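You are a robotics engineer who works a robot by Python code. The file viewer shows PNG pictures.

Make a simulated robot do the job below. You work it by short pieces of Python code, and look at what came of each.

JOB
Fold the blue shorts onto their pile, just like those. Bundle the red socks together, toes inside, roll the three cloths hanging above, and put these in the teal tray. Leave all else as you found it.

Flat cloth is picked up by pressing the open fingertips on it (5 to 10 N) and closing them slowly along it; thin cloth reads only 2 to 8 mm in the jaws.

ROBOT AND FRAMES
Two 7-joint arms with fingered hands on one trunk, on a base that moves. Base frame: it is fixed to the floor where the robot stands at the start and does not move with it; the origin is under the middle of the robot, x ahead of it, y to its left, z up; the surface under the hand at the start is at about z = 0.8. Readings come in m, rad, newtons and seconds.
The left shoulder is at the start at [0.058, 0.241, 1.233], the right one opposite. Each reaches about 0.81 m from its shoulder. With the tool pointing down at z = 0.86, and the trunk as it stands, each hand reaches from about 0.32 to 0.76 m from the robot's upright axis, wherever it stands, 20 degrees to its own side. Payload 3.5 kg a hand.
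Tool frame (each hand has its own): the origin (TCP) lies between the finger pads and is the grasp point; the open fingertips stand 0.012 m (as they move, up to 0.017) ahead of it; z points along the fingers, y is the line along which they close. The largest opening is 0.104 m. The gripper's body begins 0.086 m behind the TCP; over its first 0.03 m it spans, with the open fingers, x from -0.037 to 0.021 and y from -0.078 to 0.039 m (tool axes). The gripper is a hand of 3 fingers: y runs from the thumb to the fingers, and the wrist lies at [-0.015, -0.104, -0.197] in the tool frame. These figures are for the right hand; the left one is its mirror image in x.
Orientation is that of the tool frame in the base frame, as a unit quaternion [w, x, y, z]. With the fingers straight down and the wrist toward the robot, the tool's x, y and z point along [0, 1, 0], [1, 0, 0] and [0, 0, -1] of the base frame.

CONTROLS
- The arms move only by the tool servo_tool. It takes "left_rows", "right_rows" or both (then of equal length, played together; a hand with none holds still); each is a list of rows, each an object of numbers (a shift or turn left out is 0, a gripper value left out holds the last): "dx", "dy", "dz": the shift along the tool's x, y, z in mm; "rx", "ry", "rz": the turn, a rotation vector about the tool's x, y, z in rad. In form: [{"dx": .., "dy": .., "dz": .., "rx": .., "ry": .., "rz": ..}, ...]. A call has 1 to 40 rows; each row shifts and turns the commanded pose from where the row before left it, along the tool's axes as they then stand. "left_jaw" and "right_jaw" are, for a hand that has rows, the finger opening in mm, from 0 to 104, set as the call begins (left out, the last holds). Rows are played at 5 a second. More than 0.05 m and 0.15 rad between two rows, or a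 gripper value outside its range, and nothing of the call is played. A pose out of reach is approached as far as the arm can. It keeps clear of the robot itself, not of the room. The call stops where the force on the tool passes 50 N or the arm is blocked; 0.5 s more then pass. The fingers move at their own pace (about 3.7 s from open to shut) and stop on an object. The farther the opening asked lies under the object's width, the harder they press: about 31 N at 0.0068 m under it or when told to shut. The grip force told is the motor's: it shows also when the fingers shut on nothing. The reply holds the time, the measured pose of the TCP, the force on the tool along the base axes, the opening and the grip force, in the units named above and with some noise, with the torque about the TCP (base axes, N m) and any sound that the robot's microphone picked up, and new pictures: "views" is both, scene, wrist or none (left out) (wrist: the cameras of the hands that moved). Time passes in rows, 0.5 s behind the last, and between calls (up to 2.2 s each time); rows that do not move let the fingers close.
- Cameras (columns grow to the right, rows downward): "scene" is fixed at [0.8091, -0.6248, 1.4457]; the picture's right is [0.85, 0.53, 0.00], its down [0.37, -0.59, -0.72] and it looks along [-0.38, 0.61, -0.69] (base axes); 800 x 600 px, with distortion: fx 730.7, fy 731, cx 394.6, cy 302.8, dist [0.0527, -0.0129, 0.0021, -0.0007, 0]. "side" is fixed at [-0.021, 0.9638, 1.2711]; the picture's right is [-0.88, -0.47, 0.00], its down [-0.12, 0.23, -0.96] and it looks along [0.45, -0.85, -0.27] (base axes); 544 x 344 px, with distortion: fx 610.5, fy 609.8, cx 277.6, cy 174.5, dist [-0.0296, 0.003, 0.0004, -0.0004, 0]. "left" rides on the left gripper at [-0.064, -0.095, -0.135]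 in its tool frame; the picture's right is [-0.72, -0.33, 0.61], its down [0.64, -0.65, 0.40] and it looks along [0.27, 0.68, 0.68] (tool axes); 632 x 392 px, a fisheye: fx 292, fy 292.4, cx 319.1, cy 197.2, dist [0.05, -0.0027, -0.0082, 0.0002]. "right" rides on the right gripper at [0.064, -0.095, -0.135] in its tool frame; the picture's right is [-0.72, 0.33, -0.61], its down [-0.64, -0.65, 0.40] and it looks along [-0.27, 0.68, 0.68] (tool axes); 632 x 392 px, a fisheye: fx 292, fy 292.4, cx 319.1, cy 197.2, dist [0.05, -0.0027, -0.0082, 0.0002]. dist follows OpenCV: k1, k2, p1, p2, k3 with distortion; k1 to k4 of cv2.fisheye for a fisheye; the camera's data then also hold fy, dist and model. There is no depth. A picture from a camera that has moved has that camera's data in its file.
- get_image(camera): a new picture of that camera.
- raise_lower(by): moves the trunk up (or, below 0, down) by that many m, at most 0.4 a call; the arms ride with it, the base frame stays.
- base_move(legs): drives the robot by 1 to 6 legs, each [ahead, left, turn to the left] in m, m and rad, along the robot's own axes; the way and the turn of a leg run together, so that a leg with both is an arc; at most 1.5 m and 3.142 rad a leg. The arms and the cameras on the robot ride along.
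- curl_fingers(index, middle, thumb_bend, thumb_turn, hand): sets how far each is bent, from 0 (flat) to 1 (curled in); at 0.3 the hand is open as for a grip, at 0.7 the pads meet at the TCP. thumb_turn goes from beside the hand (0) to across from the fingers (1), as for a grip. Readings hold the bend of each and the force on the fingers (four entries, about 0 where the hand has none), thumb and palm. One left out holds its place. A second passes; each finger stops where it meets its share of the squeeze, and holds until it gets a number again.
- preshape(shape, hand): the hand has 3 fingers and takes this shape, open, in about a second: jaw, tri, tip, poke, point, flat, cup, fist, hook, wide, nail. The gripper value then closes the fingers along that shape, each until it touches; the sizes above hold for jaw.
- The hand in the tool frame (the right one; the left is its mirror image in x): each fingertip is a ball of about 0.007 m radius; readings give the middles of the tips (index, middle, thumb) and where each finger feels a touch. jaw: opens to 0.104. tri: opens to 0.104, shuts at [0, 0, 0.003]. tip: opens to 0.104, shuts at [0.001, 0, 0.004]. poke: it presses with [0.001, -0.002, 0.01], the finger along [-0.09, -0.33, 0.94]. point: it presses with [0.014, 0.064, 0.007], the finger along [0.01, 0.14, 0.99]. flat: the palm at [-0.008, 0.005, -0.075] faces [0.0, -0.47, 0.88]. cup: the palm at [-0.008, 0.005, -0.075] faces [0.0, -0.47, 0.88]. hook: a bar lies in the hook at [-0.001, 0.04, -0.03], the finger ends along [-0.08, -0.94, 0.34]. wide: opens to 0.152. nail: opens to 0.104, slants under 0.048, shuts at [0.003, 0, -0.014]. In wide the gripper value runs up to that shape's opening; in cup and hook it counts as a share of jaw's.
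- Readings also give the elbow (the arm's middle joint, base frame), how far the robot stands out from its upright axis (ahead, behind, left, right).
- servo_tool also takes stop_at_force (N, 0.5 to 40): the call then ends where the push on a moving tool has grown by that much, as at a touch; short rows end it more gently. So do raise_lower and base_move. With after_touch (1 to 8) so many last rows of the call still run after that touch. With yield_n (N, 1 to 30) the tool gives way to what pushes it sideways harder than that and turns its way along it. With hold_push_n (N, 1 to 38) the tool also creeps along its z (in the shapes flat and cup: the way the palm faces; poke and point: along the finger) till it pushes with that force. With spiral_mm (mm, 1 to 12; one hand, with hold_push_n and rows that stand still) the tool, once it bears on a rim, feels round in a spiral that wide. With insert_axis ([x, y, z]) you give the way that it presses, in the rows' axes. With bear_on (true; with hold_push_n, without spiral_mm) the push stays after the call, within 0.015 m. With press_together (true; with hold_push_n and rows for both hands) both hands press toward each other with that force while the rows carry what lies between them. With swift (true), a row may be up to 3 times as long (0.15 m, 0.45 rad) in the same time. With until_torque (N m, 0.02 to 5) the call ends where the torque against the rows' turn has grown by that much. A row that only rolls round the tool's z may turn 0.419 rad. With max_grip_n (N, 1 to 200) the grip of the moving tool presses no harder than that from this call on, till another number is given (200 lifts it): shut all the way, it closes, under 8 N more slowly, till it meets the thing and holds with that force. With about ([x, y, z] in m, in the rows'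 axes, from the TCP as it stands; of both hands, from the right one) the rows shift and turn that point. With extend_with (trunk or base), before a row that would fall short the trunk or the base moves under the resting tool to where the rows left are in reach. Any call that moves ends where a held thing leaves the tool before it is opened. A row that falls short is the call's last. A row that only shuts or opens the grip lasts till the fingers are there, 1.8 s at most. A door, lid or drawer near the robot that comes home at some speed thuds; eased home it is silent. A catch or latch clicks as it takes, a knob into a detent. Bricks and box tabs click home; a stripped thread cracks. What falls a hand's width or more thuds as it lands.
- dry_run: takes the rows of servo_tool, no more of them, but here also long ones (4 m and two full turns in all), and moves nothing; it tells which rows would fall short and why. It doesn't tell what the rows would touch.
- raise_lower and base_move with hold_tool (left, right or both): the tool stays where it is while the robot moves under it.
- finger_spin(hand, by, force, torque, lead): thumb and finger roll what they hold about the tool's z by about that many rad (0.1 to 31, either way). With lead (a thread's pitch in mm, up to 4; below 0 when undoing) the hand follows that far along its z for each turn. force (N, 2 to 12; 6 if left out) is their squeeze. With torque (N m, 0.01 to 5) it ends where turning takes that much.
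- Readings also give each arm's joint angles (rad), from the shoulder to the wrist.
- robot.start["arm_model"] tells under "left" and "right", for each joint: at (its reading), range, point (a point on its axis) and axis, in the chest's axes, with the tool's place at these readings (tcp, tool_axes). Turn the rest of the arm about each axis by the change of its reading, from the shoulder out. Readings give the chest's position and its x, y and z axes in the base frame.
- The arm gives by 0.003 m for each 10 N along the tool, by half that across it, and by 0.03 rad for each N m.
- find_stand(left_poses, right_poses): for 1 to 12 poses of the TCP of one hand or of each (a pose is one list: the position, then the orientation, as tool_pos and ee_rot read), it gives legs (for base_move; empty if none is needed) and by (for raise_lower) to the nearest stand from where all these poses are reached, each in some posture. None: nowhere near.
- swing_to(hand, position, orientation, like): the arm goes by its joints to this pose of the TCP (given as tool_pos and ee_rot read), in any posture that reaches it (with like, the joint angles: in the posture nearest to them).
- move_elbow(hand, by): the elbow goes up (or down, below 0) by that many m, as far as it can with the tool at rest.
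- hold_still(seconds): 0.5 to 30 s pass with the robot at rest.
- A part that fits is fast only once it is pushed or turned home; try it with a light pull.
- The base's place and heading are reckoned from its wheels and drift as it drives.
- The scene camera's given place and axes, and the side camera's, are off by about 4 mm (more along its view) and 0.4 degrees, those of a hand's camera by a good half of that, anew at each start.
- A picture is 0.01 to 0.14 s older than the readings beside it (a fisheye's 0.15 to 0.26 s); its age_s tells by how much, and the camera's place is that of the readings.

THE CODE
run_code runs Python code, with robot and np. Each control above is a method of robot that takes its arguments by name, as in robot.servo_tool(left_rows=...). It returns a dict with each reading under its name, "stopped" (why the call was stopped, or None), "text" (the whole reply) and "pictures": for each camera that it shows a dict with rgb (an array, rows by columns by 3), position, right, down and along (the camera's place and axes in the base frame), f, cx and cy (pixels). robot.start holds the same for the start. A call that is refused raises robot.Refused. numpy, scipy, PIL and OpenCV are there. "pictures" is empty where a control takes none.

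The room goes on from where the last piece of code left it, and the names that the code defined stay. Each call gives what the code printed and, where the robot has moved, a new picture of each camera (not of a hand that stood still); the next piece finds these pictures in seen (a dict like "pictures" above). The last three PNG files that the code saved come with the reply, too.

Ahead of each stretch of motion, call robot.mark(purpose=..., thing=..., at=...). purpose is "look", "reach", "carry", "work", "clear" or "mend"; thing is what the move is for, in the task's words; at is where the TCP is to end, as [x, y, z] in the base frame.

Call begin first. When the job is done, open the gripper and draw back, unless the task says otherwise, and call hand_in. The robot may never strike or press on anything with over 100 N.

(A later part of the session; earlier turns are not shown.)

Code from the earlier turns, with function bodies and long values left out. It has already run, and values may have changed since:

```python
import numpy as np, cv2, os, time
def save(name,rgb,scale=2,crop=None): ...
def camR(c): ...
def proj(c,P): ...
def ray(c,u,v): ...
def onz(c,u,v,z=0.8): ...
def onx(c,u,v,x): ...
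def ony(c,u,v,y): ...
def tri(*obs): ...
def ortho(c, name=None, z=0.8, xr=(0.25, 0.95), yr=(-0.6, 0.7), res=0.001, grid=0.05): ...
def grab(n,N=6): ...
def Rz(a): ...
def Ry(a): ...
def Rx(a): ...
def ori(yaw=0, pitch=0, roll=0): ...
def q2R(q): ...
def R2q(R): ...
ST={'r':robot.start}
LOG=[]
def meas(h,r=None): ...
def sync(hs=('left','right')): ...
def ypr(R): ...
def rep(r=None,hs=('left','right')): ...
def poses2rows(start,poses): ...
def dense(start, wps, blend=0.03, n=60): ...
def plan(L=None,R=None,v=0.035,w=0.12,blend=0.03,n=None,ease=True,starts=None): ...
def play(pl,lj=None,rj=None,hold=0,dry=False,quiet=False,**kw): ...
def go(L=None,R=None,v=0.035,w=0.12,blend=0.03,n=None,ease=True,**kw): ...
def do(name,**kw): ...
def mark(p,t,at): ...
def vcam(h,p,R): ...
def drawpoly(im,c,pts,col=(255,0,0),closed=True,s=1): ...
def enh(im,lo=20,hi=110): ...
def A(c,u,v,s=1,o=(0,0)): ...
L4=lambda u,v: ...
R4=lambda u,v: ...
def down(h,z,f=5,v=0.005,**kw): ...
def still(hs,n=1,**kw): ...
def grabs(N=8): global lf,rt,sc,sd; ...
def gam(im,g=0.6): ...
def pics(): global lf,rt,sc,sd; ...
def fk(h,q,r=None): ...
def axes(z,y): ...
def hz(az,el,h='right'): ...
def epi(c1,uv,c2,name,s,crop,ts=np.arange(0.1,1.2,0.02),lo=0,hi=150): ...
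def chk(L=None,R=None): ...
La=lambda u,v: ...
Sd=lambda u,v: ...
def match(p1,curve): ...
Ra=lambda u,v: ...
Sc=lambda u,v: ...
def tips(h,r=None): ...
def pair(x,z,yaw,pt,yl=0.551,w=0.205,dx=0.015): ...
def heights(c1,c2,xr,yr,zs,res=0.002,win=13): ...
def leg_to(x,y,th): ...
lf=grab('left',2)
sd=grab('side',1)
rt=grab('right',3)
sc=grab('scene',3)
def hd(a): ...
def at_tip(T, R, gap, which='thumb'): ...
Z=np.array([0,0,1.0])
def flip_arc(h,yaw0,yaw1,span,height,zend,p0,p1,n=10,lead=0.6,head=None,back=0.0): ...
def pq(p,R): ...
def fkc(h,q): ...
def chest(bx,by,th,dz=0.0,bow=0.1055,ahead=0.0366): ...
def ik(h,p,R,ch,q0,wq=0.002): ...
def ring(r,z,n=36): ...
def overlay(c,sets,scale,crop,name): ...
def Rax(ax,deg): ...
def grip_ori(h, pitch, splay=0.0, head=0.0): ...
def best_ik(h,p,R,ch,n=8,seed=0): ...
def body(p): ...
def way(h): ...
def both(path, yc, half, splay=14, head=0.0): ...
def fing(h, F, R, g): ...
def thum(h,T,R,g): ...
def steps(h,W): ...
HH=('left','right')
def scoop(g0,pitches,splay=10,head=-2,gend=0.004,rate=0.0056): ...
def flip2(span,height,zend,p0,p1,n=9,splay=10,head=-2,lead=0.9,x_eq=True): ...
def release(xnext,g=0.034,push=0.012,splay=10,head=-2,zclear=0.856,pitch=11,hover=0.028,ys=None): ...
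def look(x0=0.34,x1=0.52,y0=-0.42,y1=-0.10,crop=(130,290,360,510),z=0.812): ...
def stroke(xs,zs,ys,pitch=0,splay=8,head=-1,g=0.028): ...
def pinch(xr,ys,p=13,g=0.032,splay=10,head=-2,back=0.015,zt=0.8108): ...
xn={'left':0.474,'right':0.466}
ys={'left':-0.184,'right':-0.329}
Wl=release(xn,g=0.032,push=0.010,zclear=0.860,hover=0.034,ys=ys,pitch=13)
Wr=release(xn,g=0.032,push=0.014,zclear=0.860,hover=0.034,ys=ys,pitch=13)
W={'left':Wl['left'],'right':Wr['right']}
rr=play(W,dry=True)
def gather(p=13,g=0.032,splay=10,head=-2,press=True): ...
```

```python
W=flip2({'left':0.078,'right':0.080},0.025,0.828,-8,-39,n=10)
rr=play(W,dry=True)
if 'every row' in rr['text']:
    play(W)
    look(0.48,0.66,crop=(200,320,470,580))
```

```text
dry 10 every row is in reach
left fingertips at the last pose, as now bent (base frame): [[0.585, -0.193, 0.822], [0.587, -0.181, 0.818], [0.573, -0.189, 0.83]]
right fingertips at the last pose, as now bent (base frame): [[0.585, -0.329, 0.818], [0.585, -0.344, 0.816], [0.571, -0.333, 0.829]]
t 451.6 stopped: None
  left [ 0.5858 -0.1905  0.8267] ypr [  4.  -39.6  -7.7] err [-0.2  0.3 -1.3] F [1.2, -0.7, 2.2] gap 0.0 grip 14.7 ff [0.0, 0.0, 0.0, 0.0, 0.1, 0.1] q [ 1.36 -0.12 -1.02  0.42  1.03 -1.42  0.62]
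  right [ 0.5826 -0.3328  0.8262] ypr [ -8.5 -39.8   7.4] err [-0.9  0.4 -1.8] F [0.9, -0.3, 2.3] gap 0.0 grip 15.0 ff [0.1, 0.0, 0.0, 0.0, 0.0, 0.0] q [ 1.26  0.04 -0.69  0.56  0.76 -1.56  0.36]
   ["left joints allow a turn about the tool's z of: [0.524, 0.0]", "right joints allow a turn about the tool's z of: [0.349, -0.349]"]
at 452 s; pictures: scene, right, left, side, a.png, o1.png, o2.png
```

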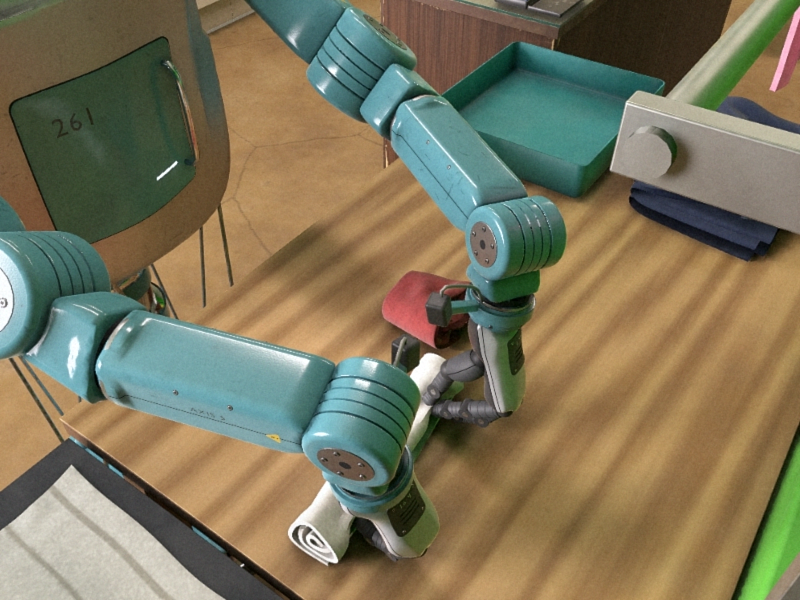

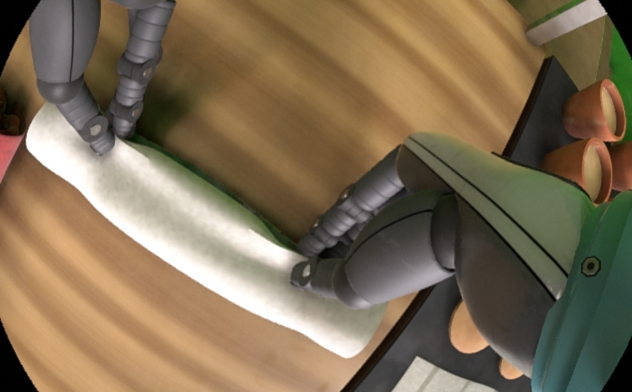

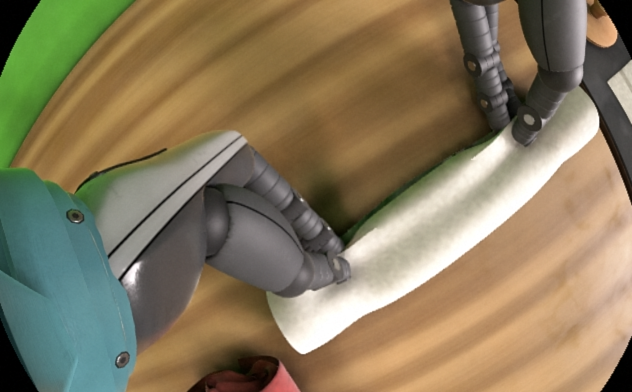

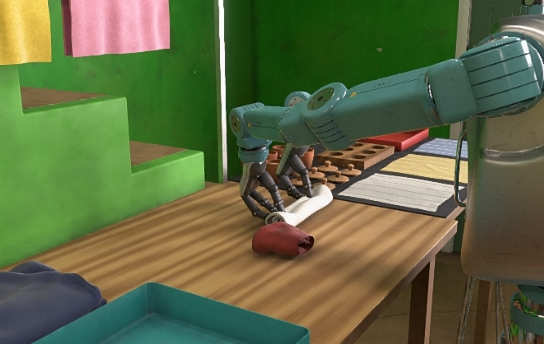

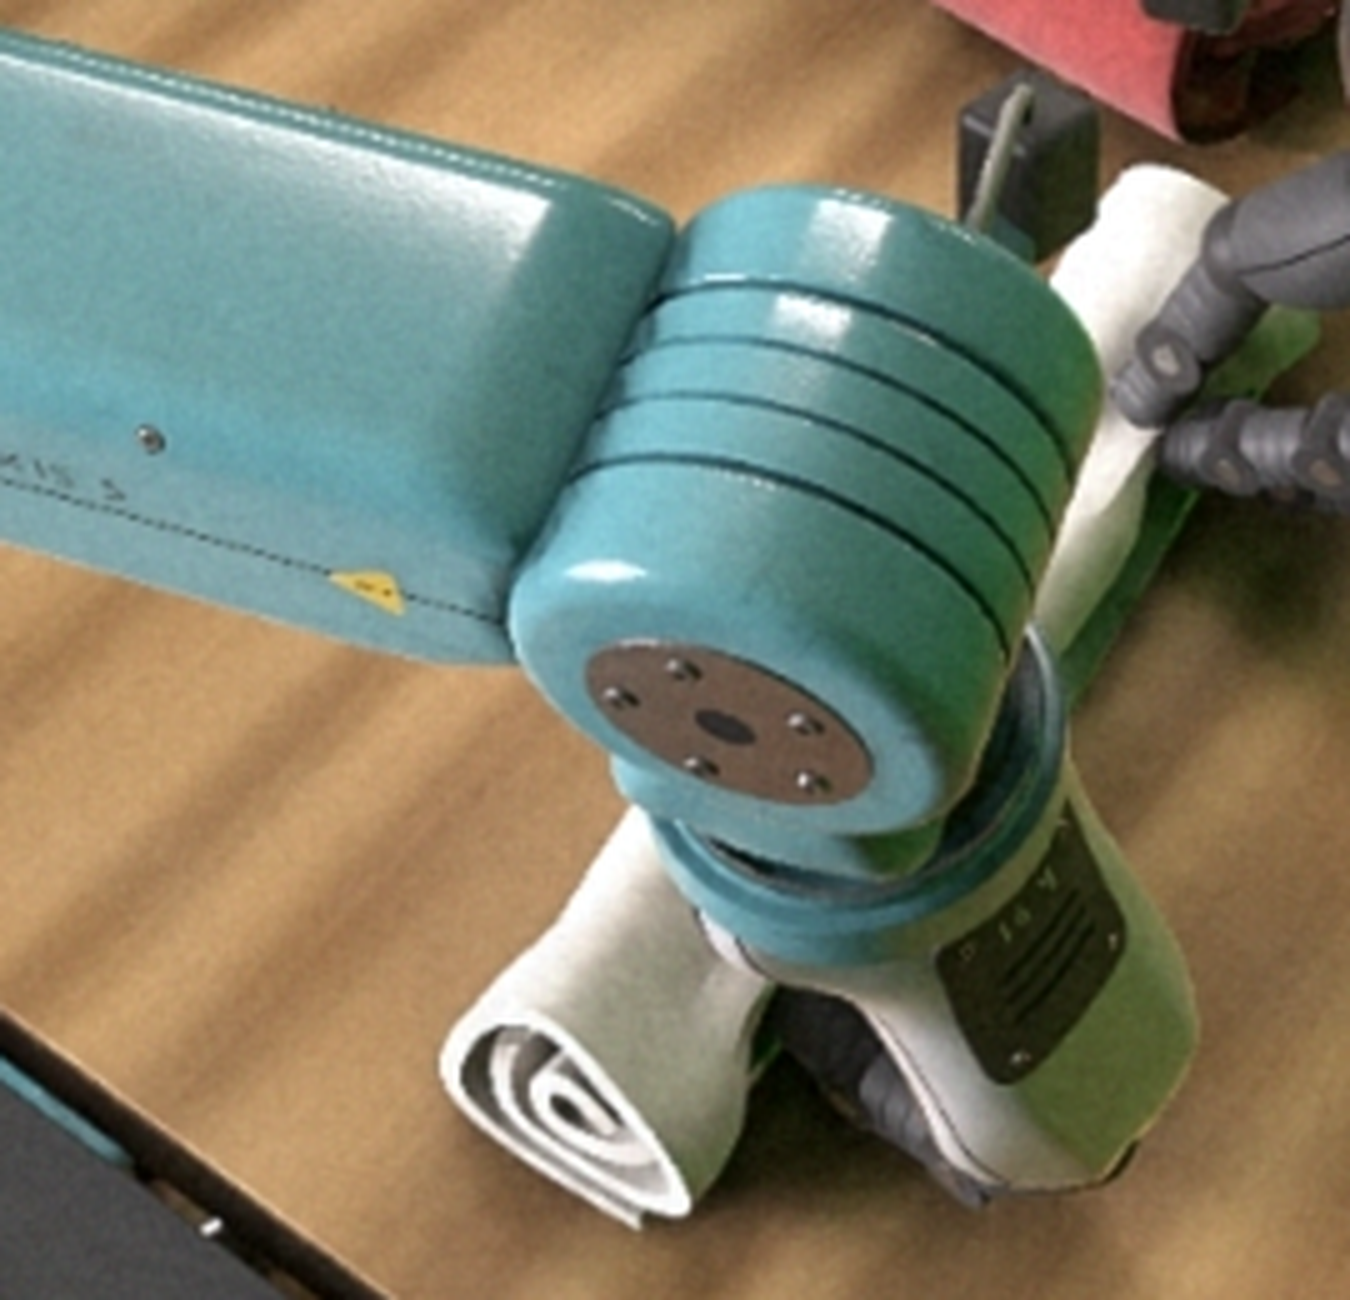

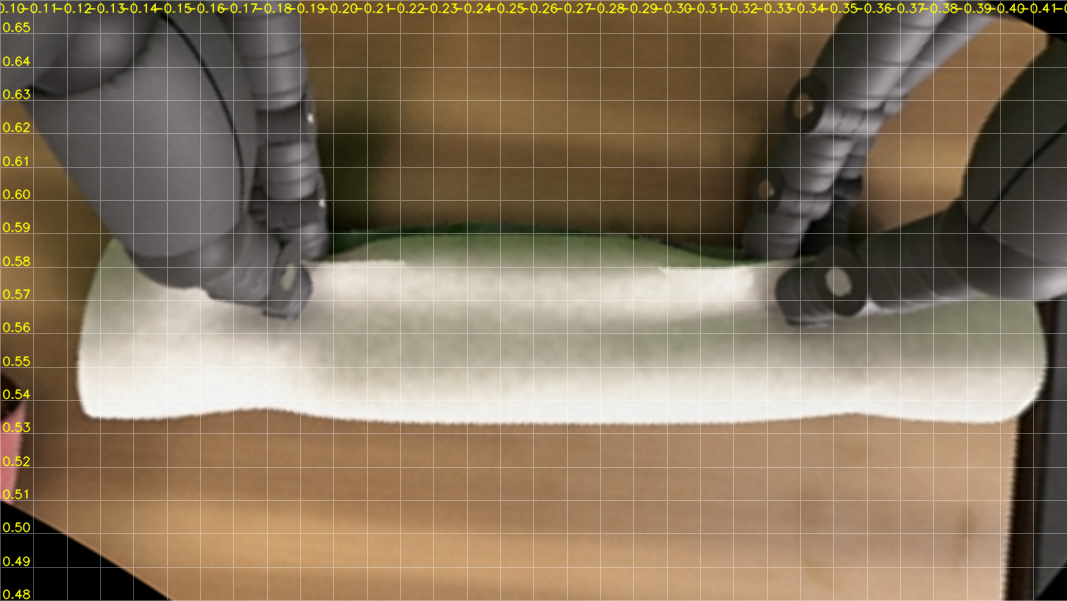

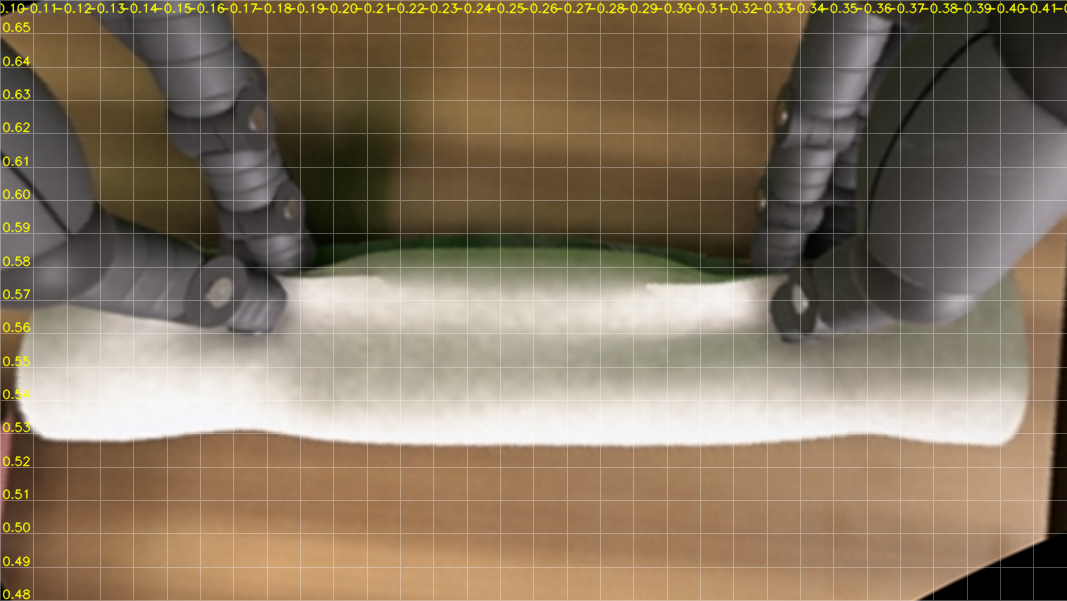

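```python
import re
def g_(t,k):
    m=re.search(re.escape(k)+r': (.*)',t); return m.group(1) if m else None
for i,t in enumerate(LOG):
    p=g_(t,'left_tool_pos'); 
    ts=g_(t,'time_s')
    if ts and 335<float(ts)<400:
        print(i,ts,p,g_(t,'right_tool_pos'),g_(t,'robot x, y, heading'),g_(t,'chest position'),g_(t,'left_finger_gap'),g_(t,'left_joint angles'),g_(t,'right_joint angles'))
```

```text
108 335.1 [0.4449, 0.1789, 0.9303] [0.512, -0.0824, 0.8361] [0.0932, -0.1248, 0.109] [0.1314, -0.1205, 1.2346] 0.0307 [1.97, 1.518, -2.409, 2.22, 1.487, -0.253, -0.304] [1.436, -0.035, -1.866, 1.211, 1.429, -1.276, -0.086]
109 338.4 [0.4449, 0.1788, 0.9303] [0.502, -0.1325, 0.881] [0.0932, -0.1248, 0.109] [0.1314, -0.1206, 1.2346] 0.0307 [1.97, 1.518, -2.409, 2.22, 1.489, -0.253, -0.304] [1.126, 0.848, -1.593, 1.988, 1.07, -0.374, -0.021]
110 340.5 [0.4449, 0.179, 0.9302] [0.4874, -0.1563, 0.8235] [0.0932, -0.1248, 0.109] [0.1314, -0.1204, 1.2346] 0.0307 [1.97, 1.518, -2.409, 2.22, 1.487, -0.253, -0.304] [0.955, 0.855, -1.552, 1.946, 0.852, -0.386, 0.089]
111 341.3 [0.4449, 0.179, 0.9302] [0.4872, -0.1562, 0.822] [0.0932, -0.1248, 0.109] [0.1314, -0.1204, 1.2346] 0.0307 [1.97, 1.518, -2.409, 2.22, 1.487, -0.253, -0.304] [0.951, 0.853, -1.552, 1.941, 0.85, -0.382, 0.089]
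112 343.8 [0.4447, 0.179, 0.9302] [0.4925, -0.1395, 0.8229] [0.0932, -0.1247, 0.109] [0.1311, -0.1204, 1.2346] 0.0307 [1.97, 1.518, -2.409, 2.22, 1.487, -0.253, -0.304] [0.887, 0.85, -1.562, 1.866, 0.826, -0.106, 0.044]
113 347.2 [0.4449, 0.1793, 0.9301] [0.505, -0.0321, 0.8312] [0.0932, -0.1247, 0.109] [0.1313, -0.1202, 1.235] 0.0307 [1.969, 1.517, -2.41, 2.22, 1.487, -0.251, -0.304] [1.267, -0.237, -1.641, 0.901, 1.218, -1.442, -0.166]
114 350.1 [0.4449, 0.179, 0.9302] [0.496, -0.0569, 0.9076] [0.0932, -0.1248, 0.109] [0.1314, -0.1203, 1.2348] 0.0307 [1.969, 1.518, -2.409, 2.22, 1.489, -0.251, -0.304] [1.089, 0.499, -1.386, 1.977, 0.796, -0.974, 0.393]
115 351.5 [0.5069, 0.0936, 0.9302] [0.5134, -0.1475, 0.9074] [0.1076, -0.1406, -0.083] [0.1434, -0.1425, 1.2348] 0.0307 [1.97, 1.518, -2.409, 2.22, 1.487, -0.251, -0.304] [1.091, 0.497, -1.386, 1.974, 0.801, -0.972, 0.389]
116 352.7 [0.5065, 0.0935, 0.8759] [0.5132, -0.1475, 0.8533] [0.1076, -0.1407, -0.083] [0.1582, -0.1435, 1.1807] 0.0307 [1.607, 1.578, -2.009, 2.269, 1.429, -0.272, -0.283] [0.89, 0.443, -1.138, 2.03, 0.73, -1.154, 0.241]
117 357.5 [0.7407, -0.16, 1.1491] [0.7343, -0.3054, 1.15] [0.1076, -0.1407, -0.083] [0.1585, -0.1435, 1.1806] 0.0285 [1.11, 0.136, -1.197, 0.934, -2.171, -1.398, 2.548] [0.81, -0.035, -0.182, 1.002, -0.08, 1.206, 0.075]
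118 359.6 [0.7621, -0.1647, 1.2179] [0.7529, -0.2988, 1.221] [0.1077, -0.1407, -0.083] [0.1587, -0.1435, 1.1805] 0.0285 [1.223, 0.14, -1.157, 0.976, -2.114, -1.262, 2.534] [0.92, -0.019, -0.234, 1.072, -0.01, 1.028, 0.052]
119 361.9 [0.7686, -0.1672, 1.1891] [0.7594, -0.2911, 1.1876] [0.1077, -0.1407, -0.083] [0.1587, -0.1436, 1.1809] 0.0355 [1.215, 0.08, -1.183, 0.819, -2.138, -1.353, 2.606] [0.941, -0.017, -0.298, 0.918, 0.056, 1.161, -0.002]
120 363.8 [0.7702, -0.1671, 1.2206] [0.7637, -0.2914, 1.2202] [0.1077, -0.1407, -0.083] [0.1586, -0.1435, 1.1809] 0.0355 [1.248, 0.11, -1.164, 0.906, -2.11, -1.276, 2.567] [0.976, -0.014, -0.291, 0.976, 0.059, 1.073, 0.007]
121 368.2 [0.7629, -0.1669, 1.2181] [0.7559, -0.2908, 1.2174] [0.1077, -0.1407, -0.083] [0.1585, -0.1435, 1.1809] 0.0 [1.229, 0.131, -1.164, 0.962, -2.108, -1.269, 2.536] [0.939, -0.009, -0.293, 1.031, 0.058, 1.052, 0.002]
122 369.6 [0.5812, -0.186, 1.2195] [0.5738, -0.3098, 1.2186] [-0.072, -0.159, -0.089] [-0.0228, -0.1599, 1.1811] 0.0 [1.229, 0.131, -1.162, 0.963, -2.108, -1.267, 2.536] [0.939, -0.009, -0.293, 1.033, 0.058, 1.051, 0.002]
123 380.3 [0.366, -0.1859, 0.8495] [0.3619, -0.309, 0.8487] [-0.0722, -0.1589, -0.087] [-0.0204, -0.1594, 1.1812] 0.0 [0.574, 0.215, -0.897, 2.075, 0.042, -1.628, 1.103] [0.302, 0.283, -0.401, 2.21, 0.236, -1.541, 0.599]
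124 382.4 [0.4071, -0.1852, 0.8296] [0.4028, -0.31, 0.8302] [-0.0722, -0.1589, -0.087] [-0.0205, -0.1595, 1.1813] 0.0 [1.049, 0.166, -0.946, 1.304, 0.944, -1.646, 1.061] [0.876, 0.243, -0.571, 1.391, 0.768, -1.836, 0.684]
125 383.8 [0.382, -0.1858, 0.8219] [0.3775, -0.3096, 0.8227] [-0.0721, -0.1589, -0.087] [-0.0204, -0.1595, 1.1813] 0.0 [0.955, 0.244, -0.99, 1.576, 0.815, -1.616, 1.19] [0.728, 0.319, -0.565, 1.672, 0.71, -1.787, 0.75]
126 386.7 [0.3901, -0.1855, 0.8244] [0.341, -0.3254, 0.8708] [-0.0721, -0.1589, -0.087] [-0.0204, -0.1594, 1.1813] 0.0 [1.004, 0.188, -0.951, 1.395, 0.925, -1.655, 1.107] [0.358, 0.56, -0.588, 2.377, 0.218, -1.494, 0.857]
127 389.6 [0.3669, -0.1829, 0.8306] [0.3632, -0.3277, 0.8313] [-0.0721, -0.1589, -0.087] [-0.0203, -0.1594, 1.1805] 0.0314 [0.817, 0.375, -1.332, 2.075, -0.066, -1.567, 1.484] [0.284, 0.572, -0.623, 2.248, 0.087, -1.244, 0.871]
128 390.7 [0.3653, -0.1833, 0.8167] [0.3639, -0.3277, 0.8165] [-0.0722, -0.1589, -0.087] [-0.0203, -0.1594, 1.1806] 0.0314 [0.796, 0.375, -1.339, 2.046, -0.077, -1.536, 1.491] [0.271, 0.565, -0.634, 2.208, 0.068, -1.208, 0.869]
129 391.6 [0.3647, -0.1833, 0.8164] [0.3639, -0.3275, 0.8159] [-0.0722, -0.1589, -0.087] [-0.0207, -0.1594, 1.1806] 0.0311 [0.794, 0.375, -1.339, 2.044, -0.077, -1.534, 1.491] [0.276, 0.564, -0.634, 2.204, 0.077, -1.211, 0.867]
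130 393.6 [0.3796, -0.1836, 0.8193] [0.3776, -0.3271, 0.8184] [-0.0722, -0.1589, -0.087] [-0.0207, -0.1595, 1.1805] 0.0 [0.876, 0.319, -1.15, 1.89, 0.365, -1.571, 1.335] [0.52, 0.473, -0.607, 2.023, 0.422, -1.517, 0.777]
131 395.9 [0.4298, -0.1857, 0.8285] [0.4284, -0.3287, 0.8298] [-0.0722, -0.1589, -0.087] [-0.0204, -0.1594, 1.181] 0.0 [1.141, 0.101, -1.0, 1.117, 0.962, -1.627, 0.969] [0.972, 0.22, -0.599, 1.222, 0.738, -1.813, 0.576]
132 399.2 [0.4078, -0.187, 0.8445] [0.4053, -0.3313, 0.8449] [-0.0721, -0.1589, -0.087] [-0.0202, -0.1595, 1.1808] 0.0355 [0.909, 0.36, -1.293, 1.977, 0.04, -1.511, 1.457] [0.419, 0.529, -0.613, 2.135, 0.169, -1.258, 0.822]
at 452 s; pictures: none, as the robot has not moved
```

```python
sync()
Wr=release(0.56,g=0.036,push=0.018)
W={h:Wr[h][:7] for h in HH}
bx,by,bt=ST['r']['robot x, y, heading']
hdg=np.degrees(bt)
c=np.array([bx,by,0])+hd(hdg)*0.632
# flowing rise to the rail pose (relative to the base)
P=both([(0.600,0.875,8),(0.590,0.96,50),(0.615,1.075,100),(c[0],1.148,127)],-0.26,0.071,12,-3)
for h,s in (('left',1),('right',-1)):
    for k,(yy,hh) in enumerate(((-0.260,-2),(-0.250,-3),(-0.232,-4.5))):
        p,R=P[h][k]; P[h][k]=(np.array([p[0],yy+s*0.071,p[2]]),R)
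    P[h][3]=(c+hd(hdg+90)*s*0.068+Z*1.148,grip_ori(h,127,14,hdg))
pl=plan(L=P['left'],R=P['right'],v=0.035,w=0.125,starts={h:W[h][-1] for h in HH})
full={h:W[h]+pl[h] for h in HH}
print(len(full['left']), [np.round(np.max(steps(h,full[h]),axis=0),3) if steps(h,full[h]) is not None else None for h in HH])
rr=play(full,dry=True)
```

```text
27 [array([20.7  ,  0.122]), array([21.1  ,  0.122])]
dry 27 every row is in reach
left fingertips at the last pose, as now bent (base frame): [[0.65, -0.152, 1.152], [0.651, -0.141, 1.155], [0.66, -0.149, 1.141]]
right fingertips at the last pose, as now bent (base frame): [[0.637, -0.281, 1.153], [0.637, -0.296, 1.156], [0.648, -0.287, 1.141]]
at 452 s; pictures: scene, side
```

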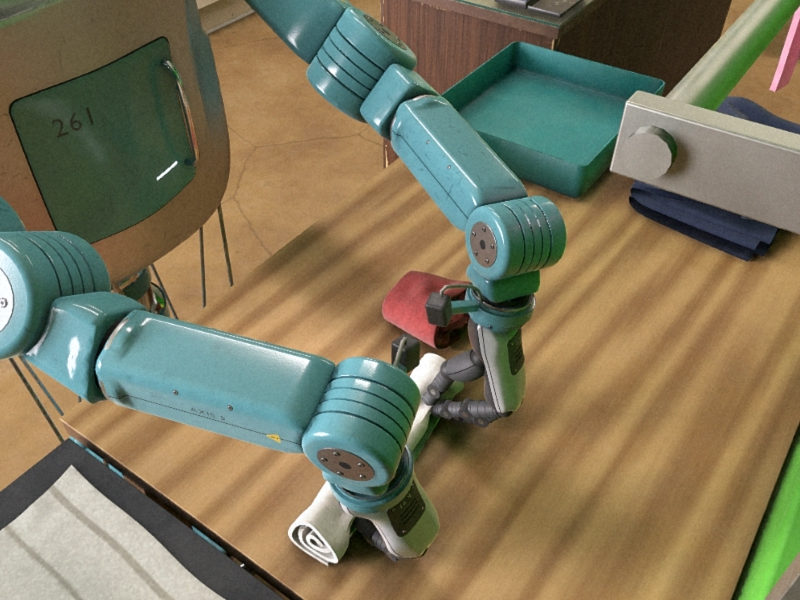

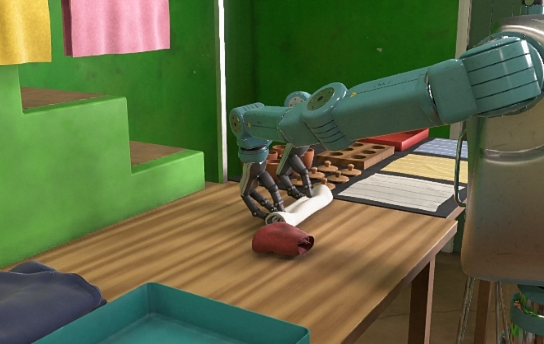

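```python
mark('clear','white cloth',full['right'][10][0])
play({h:full[h][:11] for h in HH},lj=36,rj=36)
pics(); save('a.png',sc['rgb'],5,(230,330,480,580))
ok=all(ST['r'][h+'_finger_gap']>0.025 for h in HH)
print(ok)
if ok:
    mark('reach','pink cloth',[0.745,0.0,1.148])
    play({h:full[h][11:] for h in HH})
    pics(); save('b.png',sc['rgb'],5,(230,330,480,580))
```

```text
t 454.4 stopped: None
  left [ 0.6009 -0.1862  0.8965] ypr [ -6.6  19.5 -11.2] err [-0.1  0.1 -1.2] F [-0.5, -0.2, -0.7] gap 0.0359 grip 0.0 ff [0.0, 0.0, 0.1, 0.1, 0.0, 0.0] q [ 1.15  0.41 -1.33  1.78  0.14 -1.25  1.47]
  right [ 0.5939 -0.3286  0.8971] ypr [ 1.1 19.7 11.4] err [ 0.3 -0.3 -0.6] F [-0.3, -0.2, -0.4] gap 0.0363 grip 0.1 ff [0.0, 0.0, 0.1, 0.0, 0.0, 0.1] q [ 0.69  0.45 -0.67  1.88  0.2  -1.12  0.83]
   ["left joints allow a turn about the tool's z of: [1.396, -2.443]", "right joints allow a turn about the tool's z of: [1.92, -3.665]"]
True
t 458.8 stopped: None
  left [ 0.6492 -0.1494  1.1473] ypr [-15.9 126.1   8.4] err [-0.9  0.2 -0.7] F [-2.2, 0.9, 1.5] gap 0.0359 grip 0.0 ff [0.0, 0.0, 0.1, 0.0, 0.1, 0.1] q [ 1.27  0.28 -1.57  1.02 -1.84 -1.57  2.53]
  right [ 0.6381 -0.2857  1.147 ] ypr [  6.5 126.1  -8.5] err [-0.1 -0.6 -1. ] F [-4.5, -2.6, 2.7] gap 0.0363 grip 0.1 ff [0.0, 0.0, 0.0, 0.0, 0.1, 0.0] q [ 1.09  0.25 -1.18  1.02 -2.18 -1.4   2.63]
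   ["left joints allow a turn about the tool's z of: [1.745, -0.698]", "right joints allow a turn about the tool's z of: [0.698, -2.443]"]
at 459 s; pictures: scene, right, left, side, a.png, b.png
```

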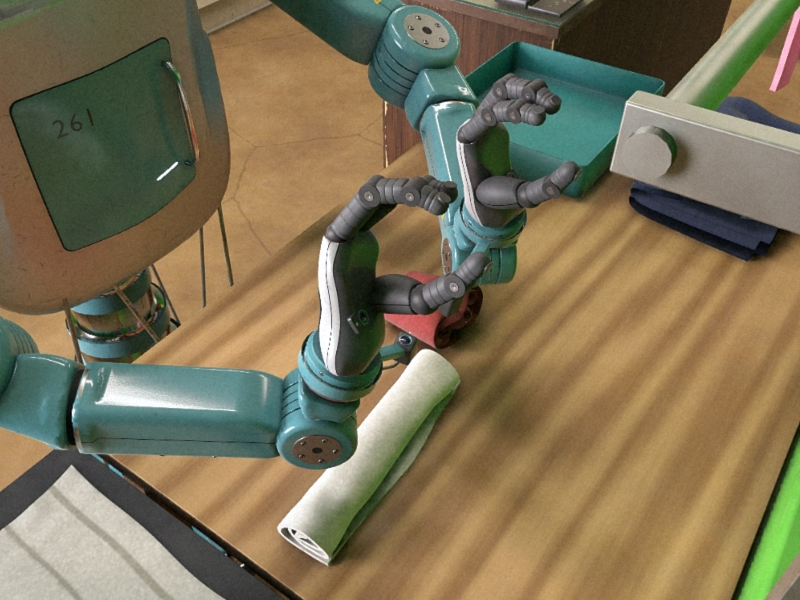

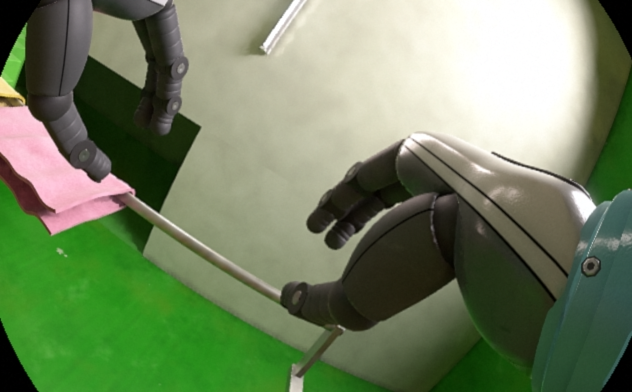

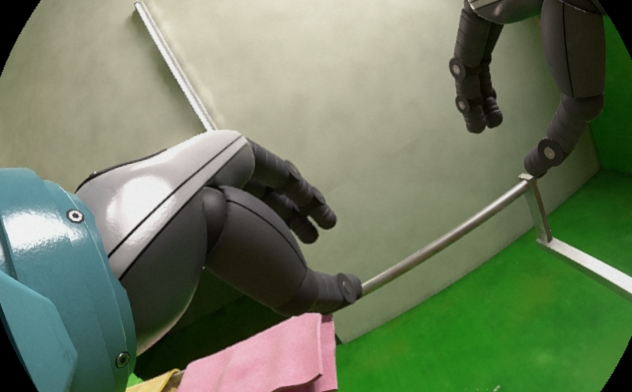

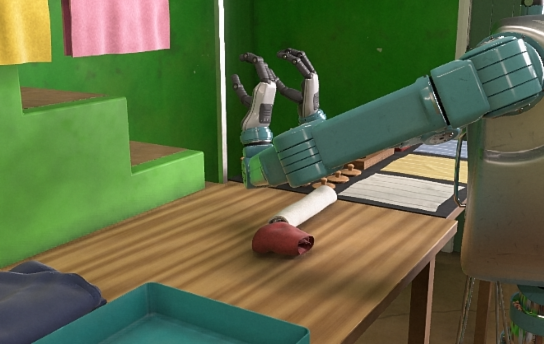

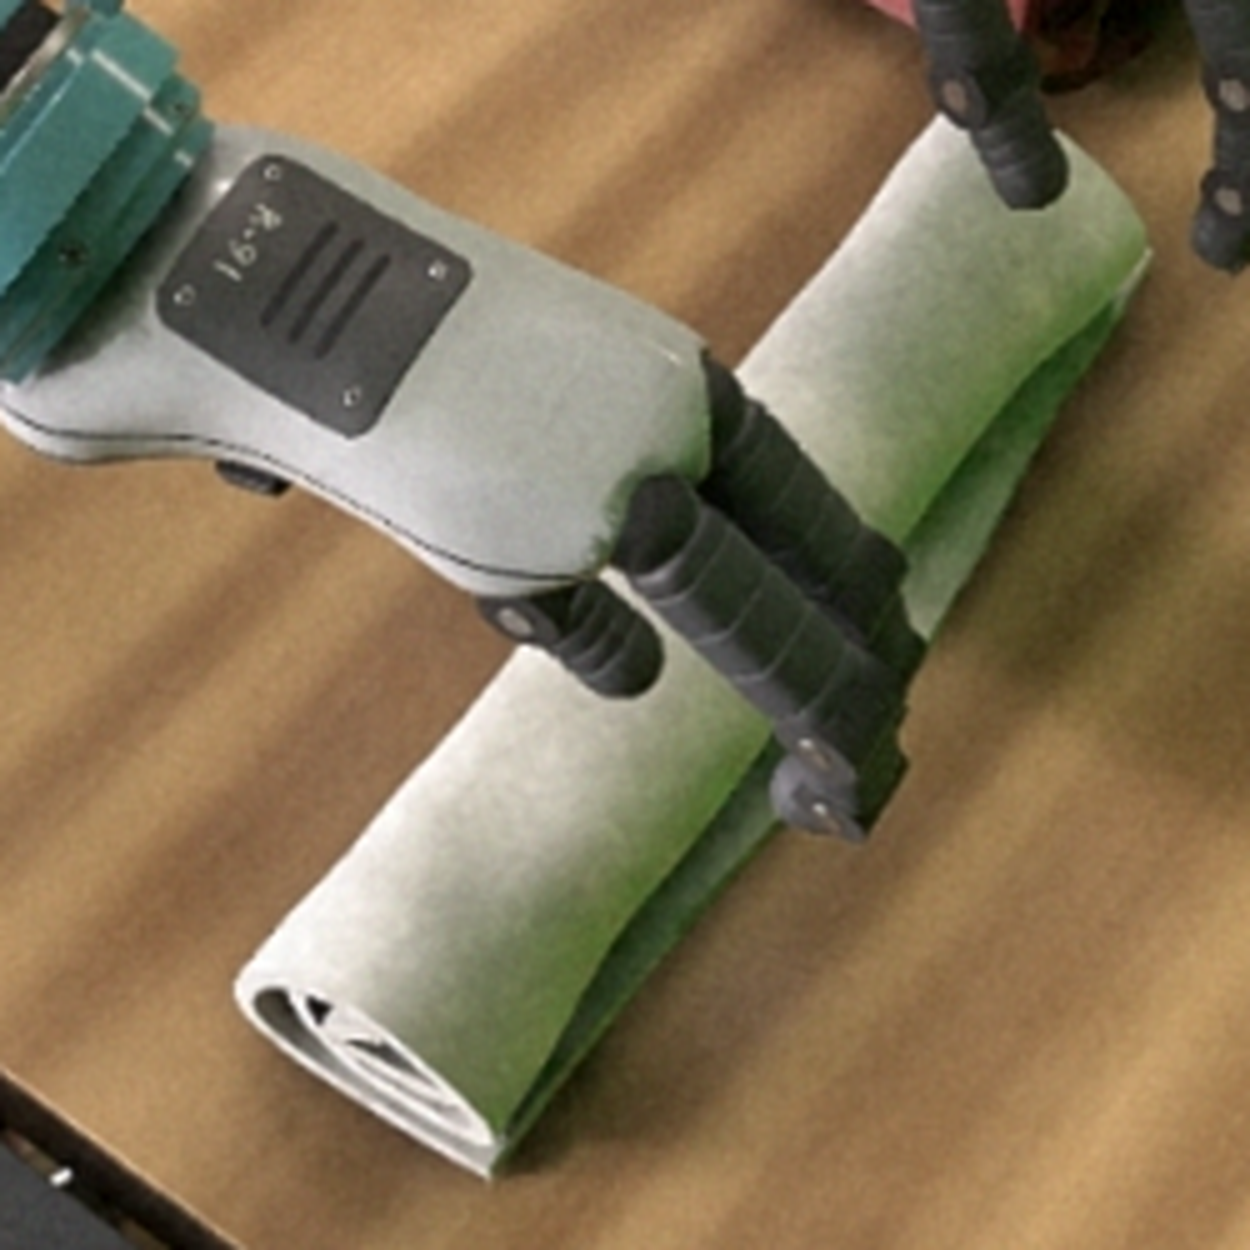

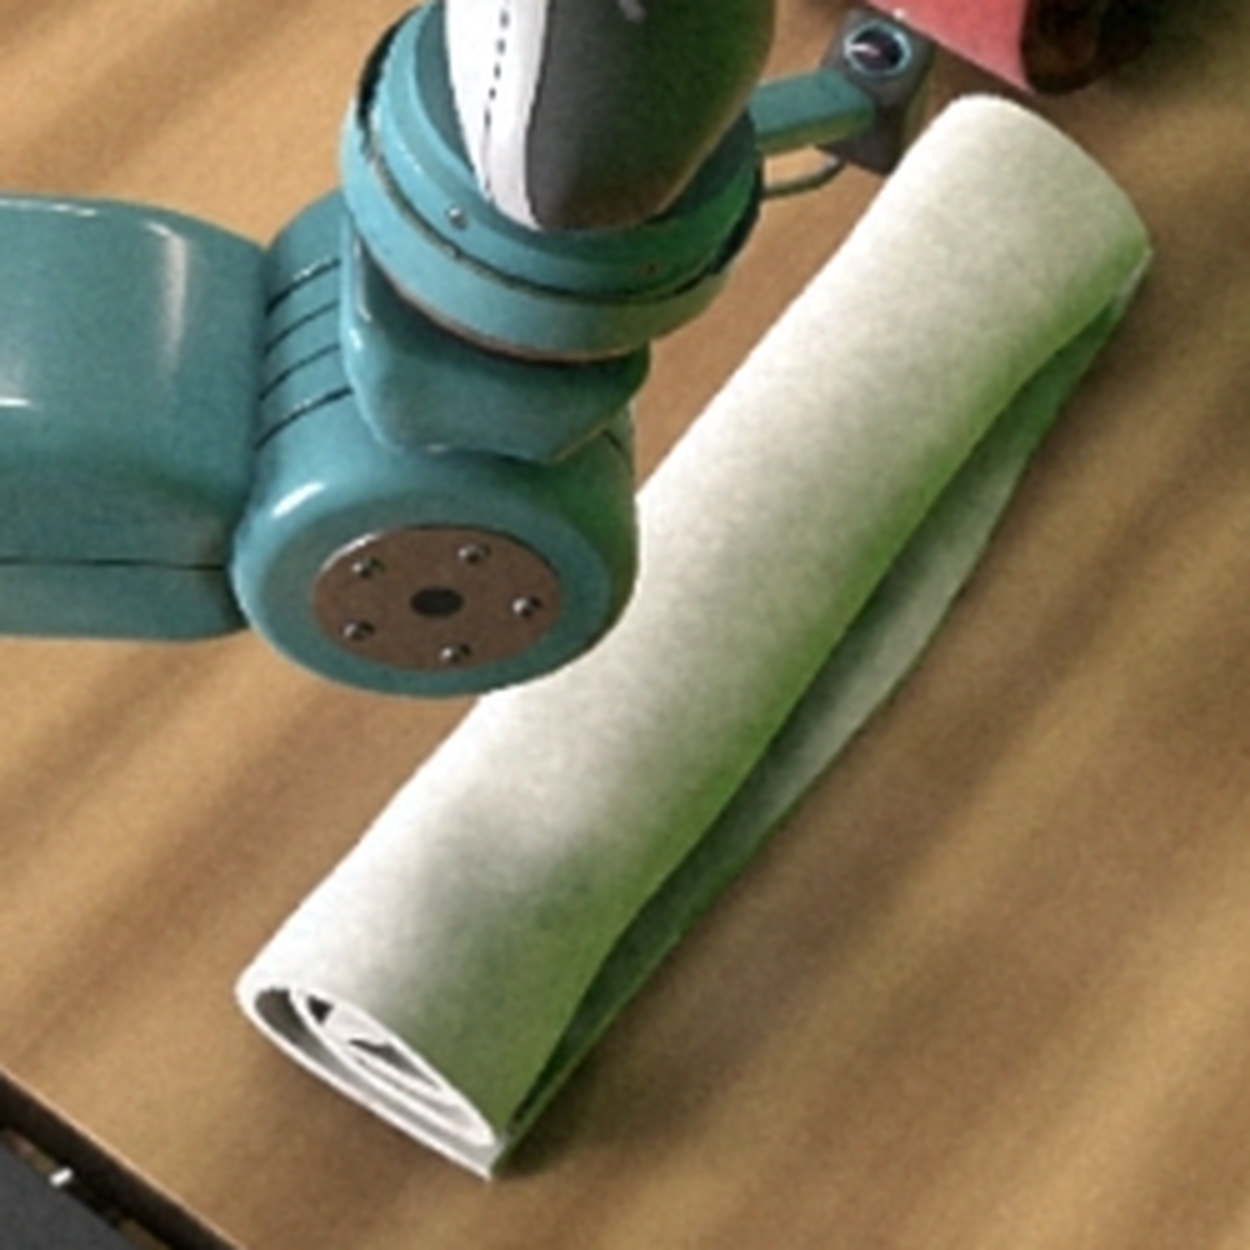

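```python
print(ST['r']['left_elbow'],ST['r']['right_elbow'])
lg=leg_to(0.110,0.092,-0.044); print(lg)
mark('reach','pink cloth',[0.742,0.064,1.148])
r=do('base_move',legs=[lg]); sync()
print(r['stopped'],r['robot x, y, heading'], r['left_tool_pos'], r['right_tool_pos'])
pics()
ortho(lf,'o1.png',z=1.19,xr=(0.70,0.88),yr=(-0.10,0.23),res=0.0003,grid=0.01)
ortho(rt,'o2.png',z=1.19,xr=(0.70,0.88),yr=(-0.10,0.23),res=0.0003,grid=0.01)
save('a.png',sd['rgb'],4,(0,0,260,200))
```

```text
[0.38, 0.104, 1.049] [0.309, -0.477, 1.01]
[0.07845998159803574, 0.25956019138654934, 0.044]
None [0.1086, 0.0841, -0.037] [0.7414, 0.1274, 1.147] [0.7368, -0.01, 1.1465]
at 461 s; pictures: scene, right, left, side, o1.png, o2.png, a.png
```

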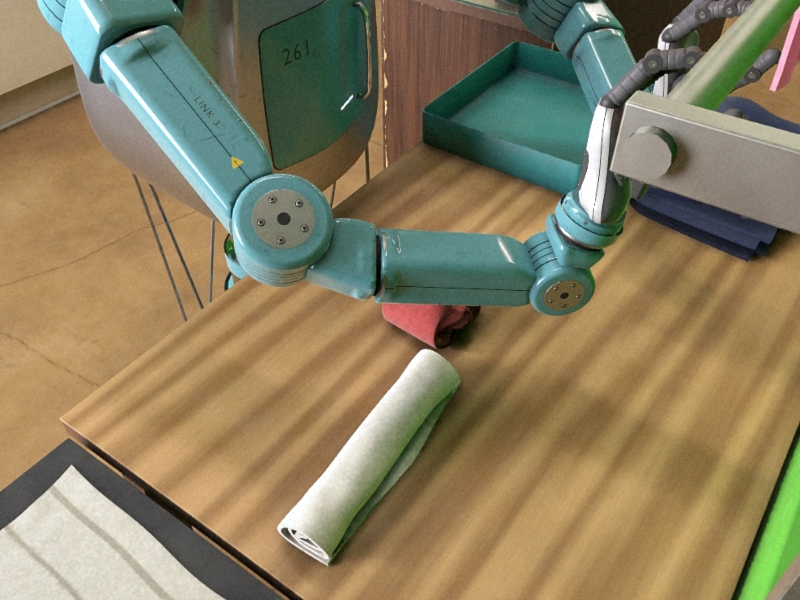

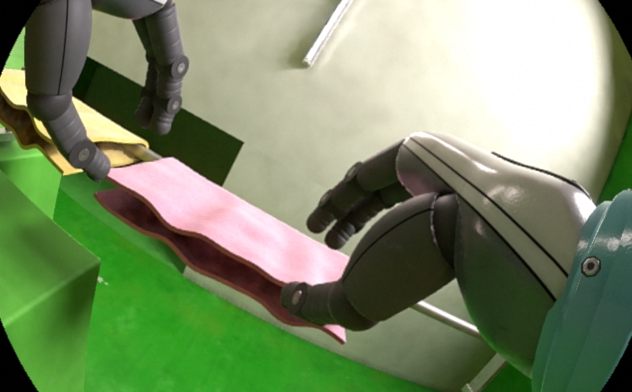

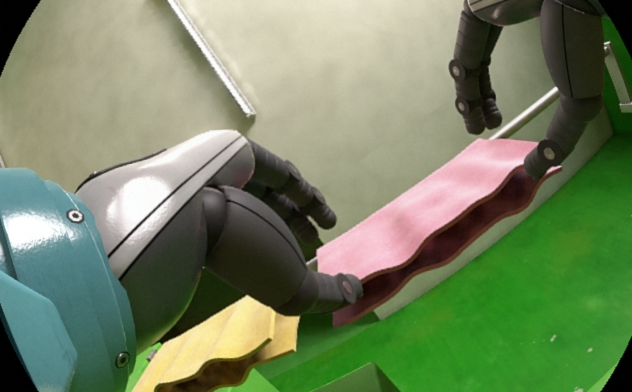

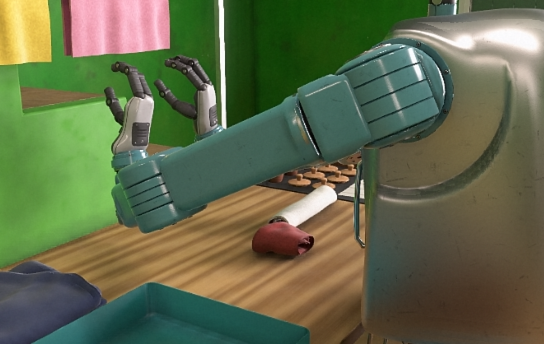

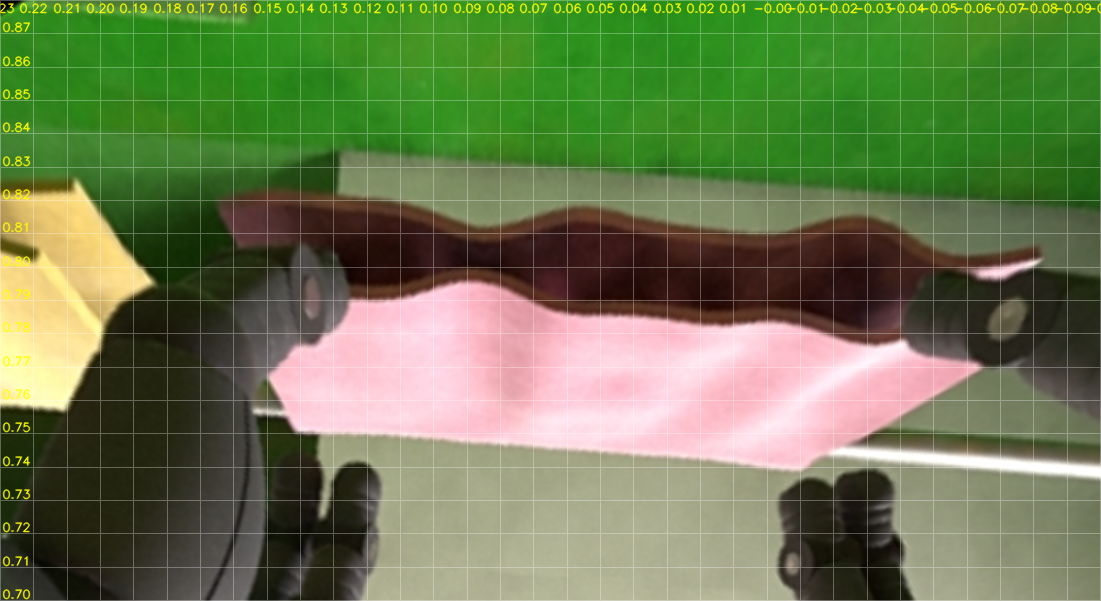

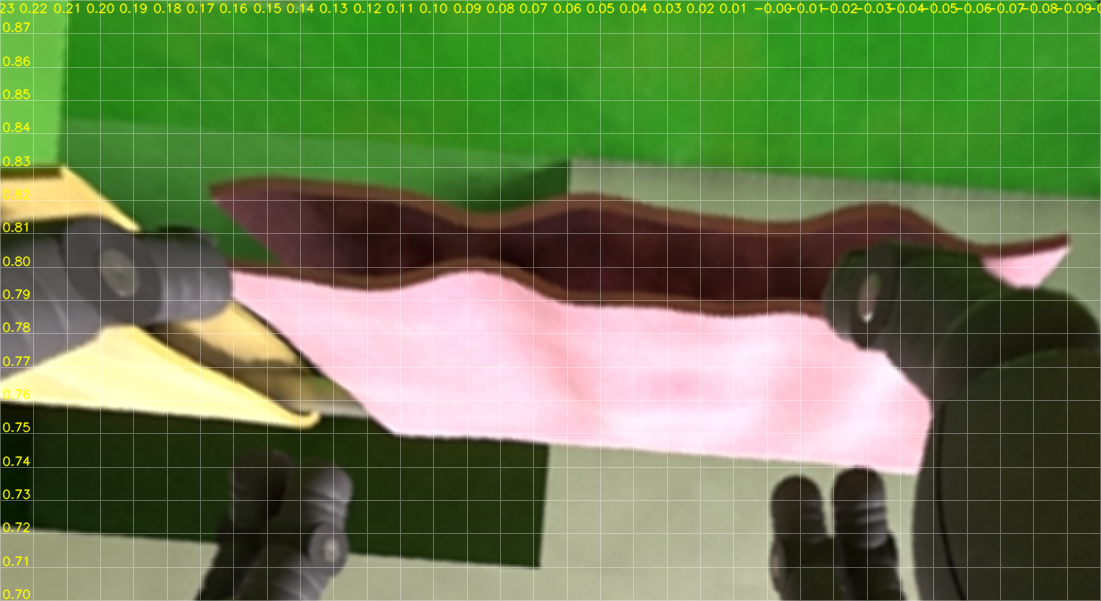

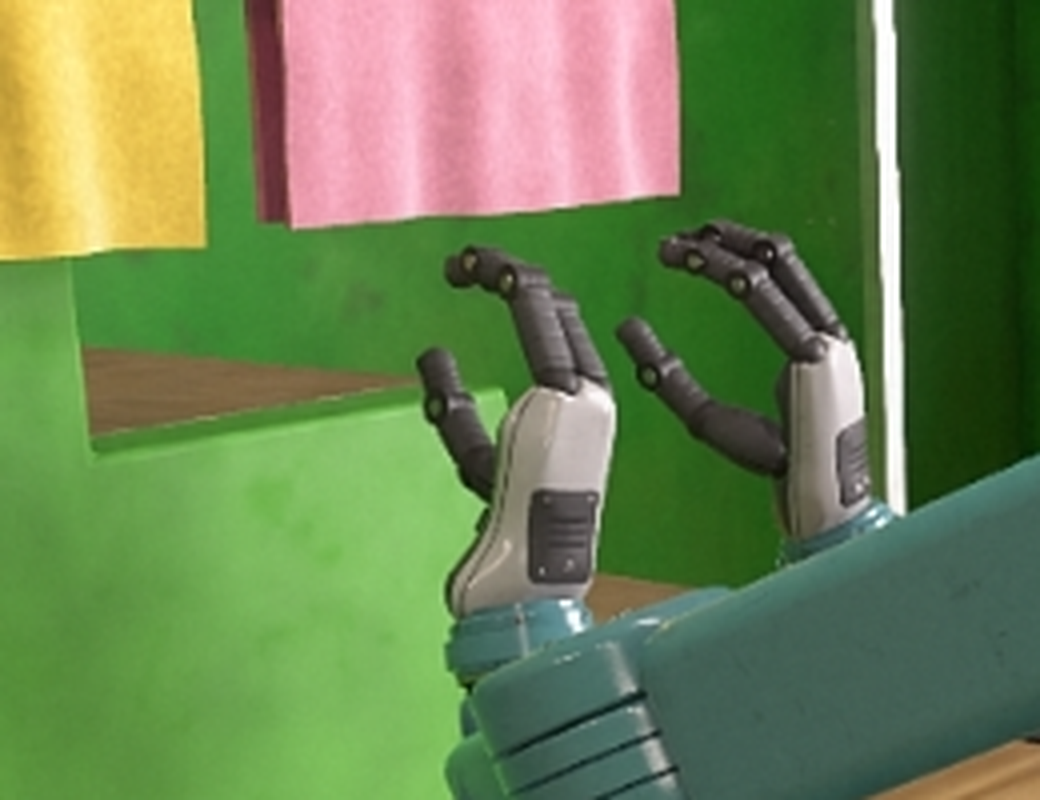

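```python
for (u,v,x) in ((73,57.2,0.799),(90,55,0.794),(110,53.8,0.79),(130,52.5,0.786),(150,50,0.781),(170,48.7,0.776)):
    print(u,v,onx(sd,u,v,x).round(4))
print(onx(sc,775,91,0.776))
# side-camera check against known fingertips
for h in HH:
    for t in tips(h): print(h,t.round(3),np.round(proj(sd,t),1)*4)
```

```text
73 57.2 [0.799  0.1776 1.1873]
90 55 [0.794  0.1417 1.1888]
110 53.8 [0.79   0.0949 1.188 ]
130 52.5 [0.786  0.0444 1.1872]
150 50 [ 0.781  -0.0093  1.1889]
170 48.7 [ 0.776  -0.0672  1.1882]
[0.776  0.0257 1.1449]
left [0.728 0.121 1.168] [508.  268.8]
left [0.733 0.138 1.17 ] [473.2 266.4]
left [0.759 0.126 1.129] [453.2 354.8]
right [ 0.724 -0.003  1.168] [686.  248.4]
right [ 0.727 -0.019  1.17 ] [701.2 240. ]
right [ 0.755 -0.01   1.128] [648.4 325.6]
at 461 s; pictures: none, as the robot has not moved
```

```python
sync()
g=0.036
TT={'left':np.array([0.807,0.113]),'right':np.array([0.797,-0.027])}
wp={h:[thum(h,[TT[h][0]-0.002,TT[h][1],1.160],grip_ori(h,127,14,-2.5),g),thum(h,[TT[h][0]+0.001,TT[h][1],1.194],grip_ori(h,127,14,-2.5),g)] for h in HH}
pl=plan(L=wp['left'],R=wp['right'],v=0.013,blend=0.012)
rr=play(pl,dry=True)
if 'every row' in rr['text']:
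    play(pl)
    pics()
    print(tips('left'),tips('right'))
    ortho(lf,'o1.png',z=1.191,xr=(0.74,0.86),yr=(-0.10,0.20),res=0.0003,grid=0.01)
    ortho(rt,'o2.png',z=1.191,xr=(0.74,0.86),yr=(-0.10,0.20),res=0.0003,grid=0.01)
    save('a.png',sd['rgb'],6,(40,0,220,120))
```

```text
dry 8 every row is in reach
left fingertips at the last pose, as now bent (base frame): [[0.776, 0.108, 1.235], [0.78, 0.124, 1.237], [0.808, 0.113, 1.194]]
right fingertips at the last pose, as now bent (base frame): [[0.767, -0.02, 1.234], [0.769, -0.037, 1.237], [0.798, -0.027, 1.194]]
t 463.2 stopped: None
  left [0.7901 0.1148 1.2133] ypr [-13.7 126.1   8.6] err [0.  0.3 0.3] F [-2.0, 1.1, 1.6] gap 0.0359 grip 0.0 ff [0.0, 0.0, 0.0, 0.0, 0.0, 0.1] q [ 1.4   0.16 -1.52  0.79 -1.8  -1.46  2.67]
  right [ 0.78   -0.0268  1.213 ] ypr [  8.9 126.1  -8.4] err [-0.   0.1 -0. ] F [-4.5, -3.1, 2.4] gap 0.0363 grip 0.0 ff [0.1, 0.0, 0.0, 0.0, 0.0, 0.0] q [ 1.24  0.22 -1.15  0.9  -2.13 -1.31  2.72]
   ["left joints allow a turn about the tool's z of: [1.745, -0.524]", "right joints allow a turn about the tool's z of: [0.524, -2.618]"]
[[0.7765 0.1083 1.2344]
 [0.7813 0.1254 1.2366]
 [0.8077 0.1133 1.195 ]] [[ 0.7671 -0.0194  1.2342]
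 [ 0.77   -0.0357  1.2368]
 [ 0.7985 -0.027   1.1943]]
at 463 s; pictures: scene, right, left, side, o1.png, o2.png, a.png
```

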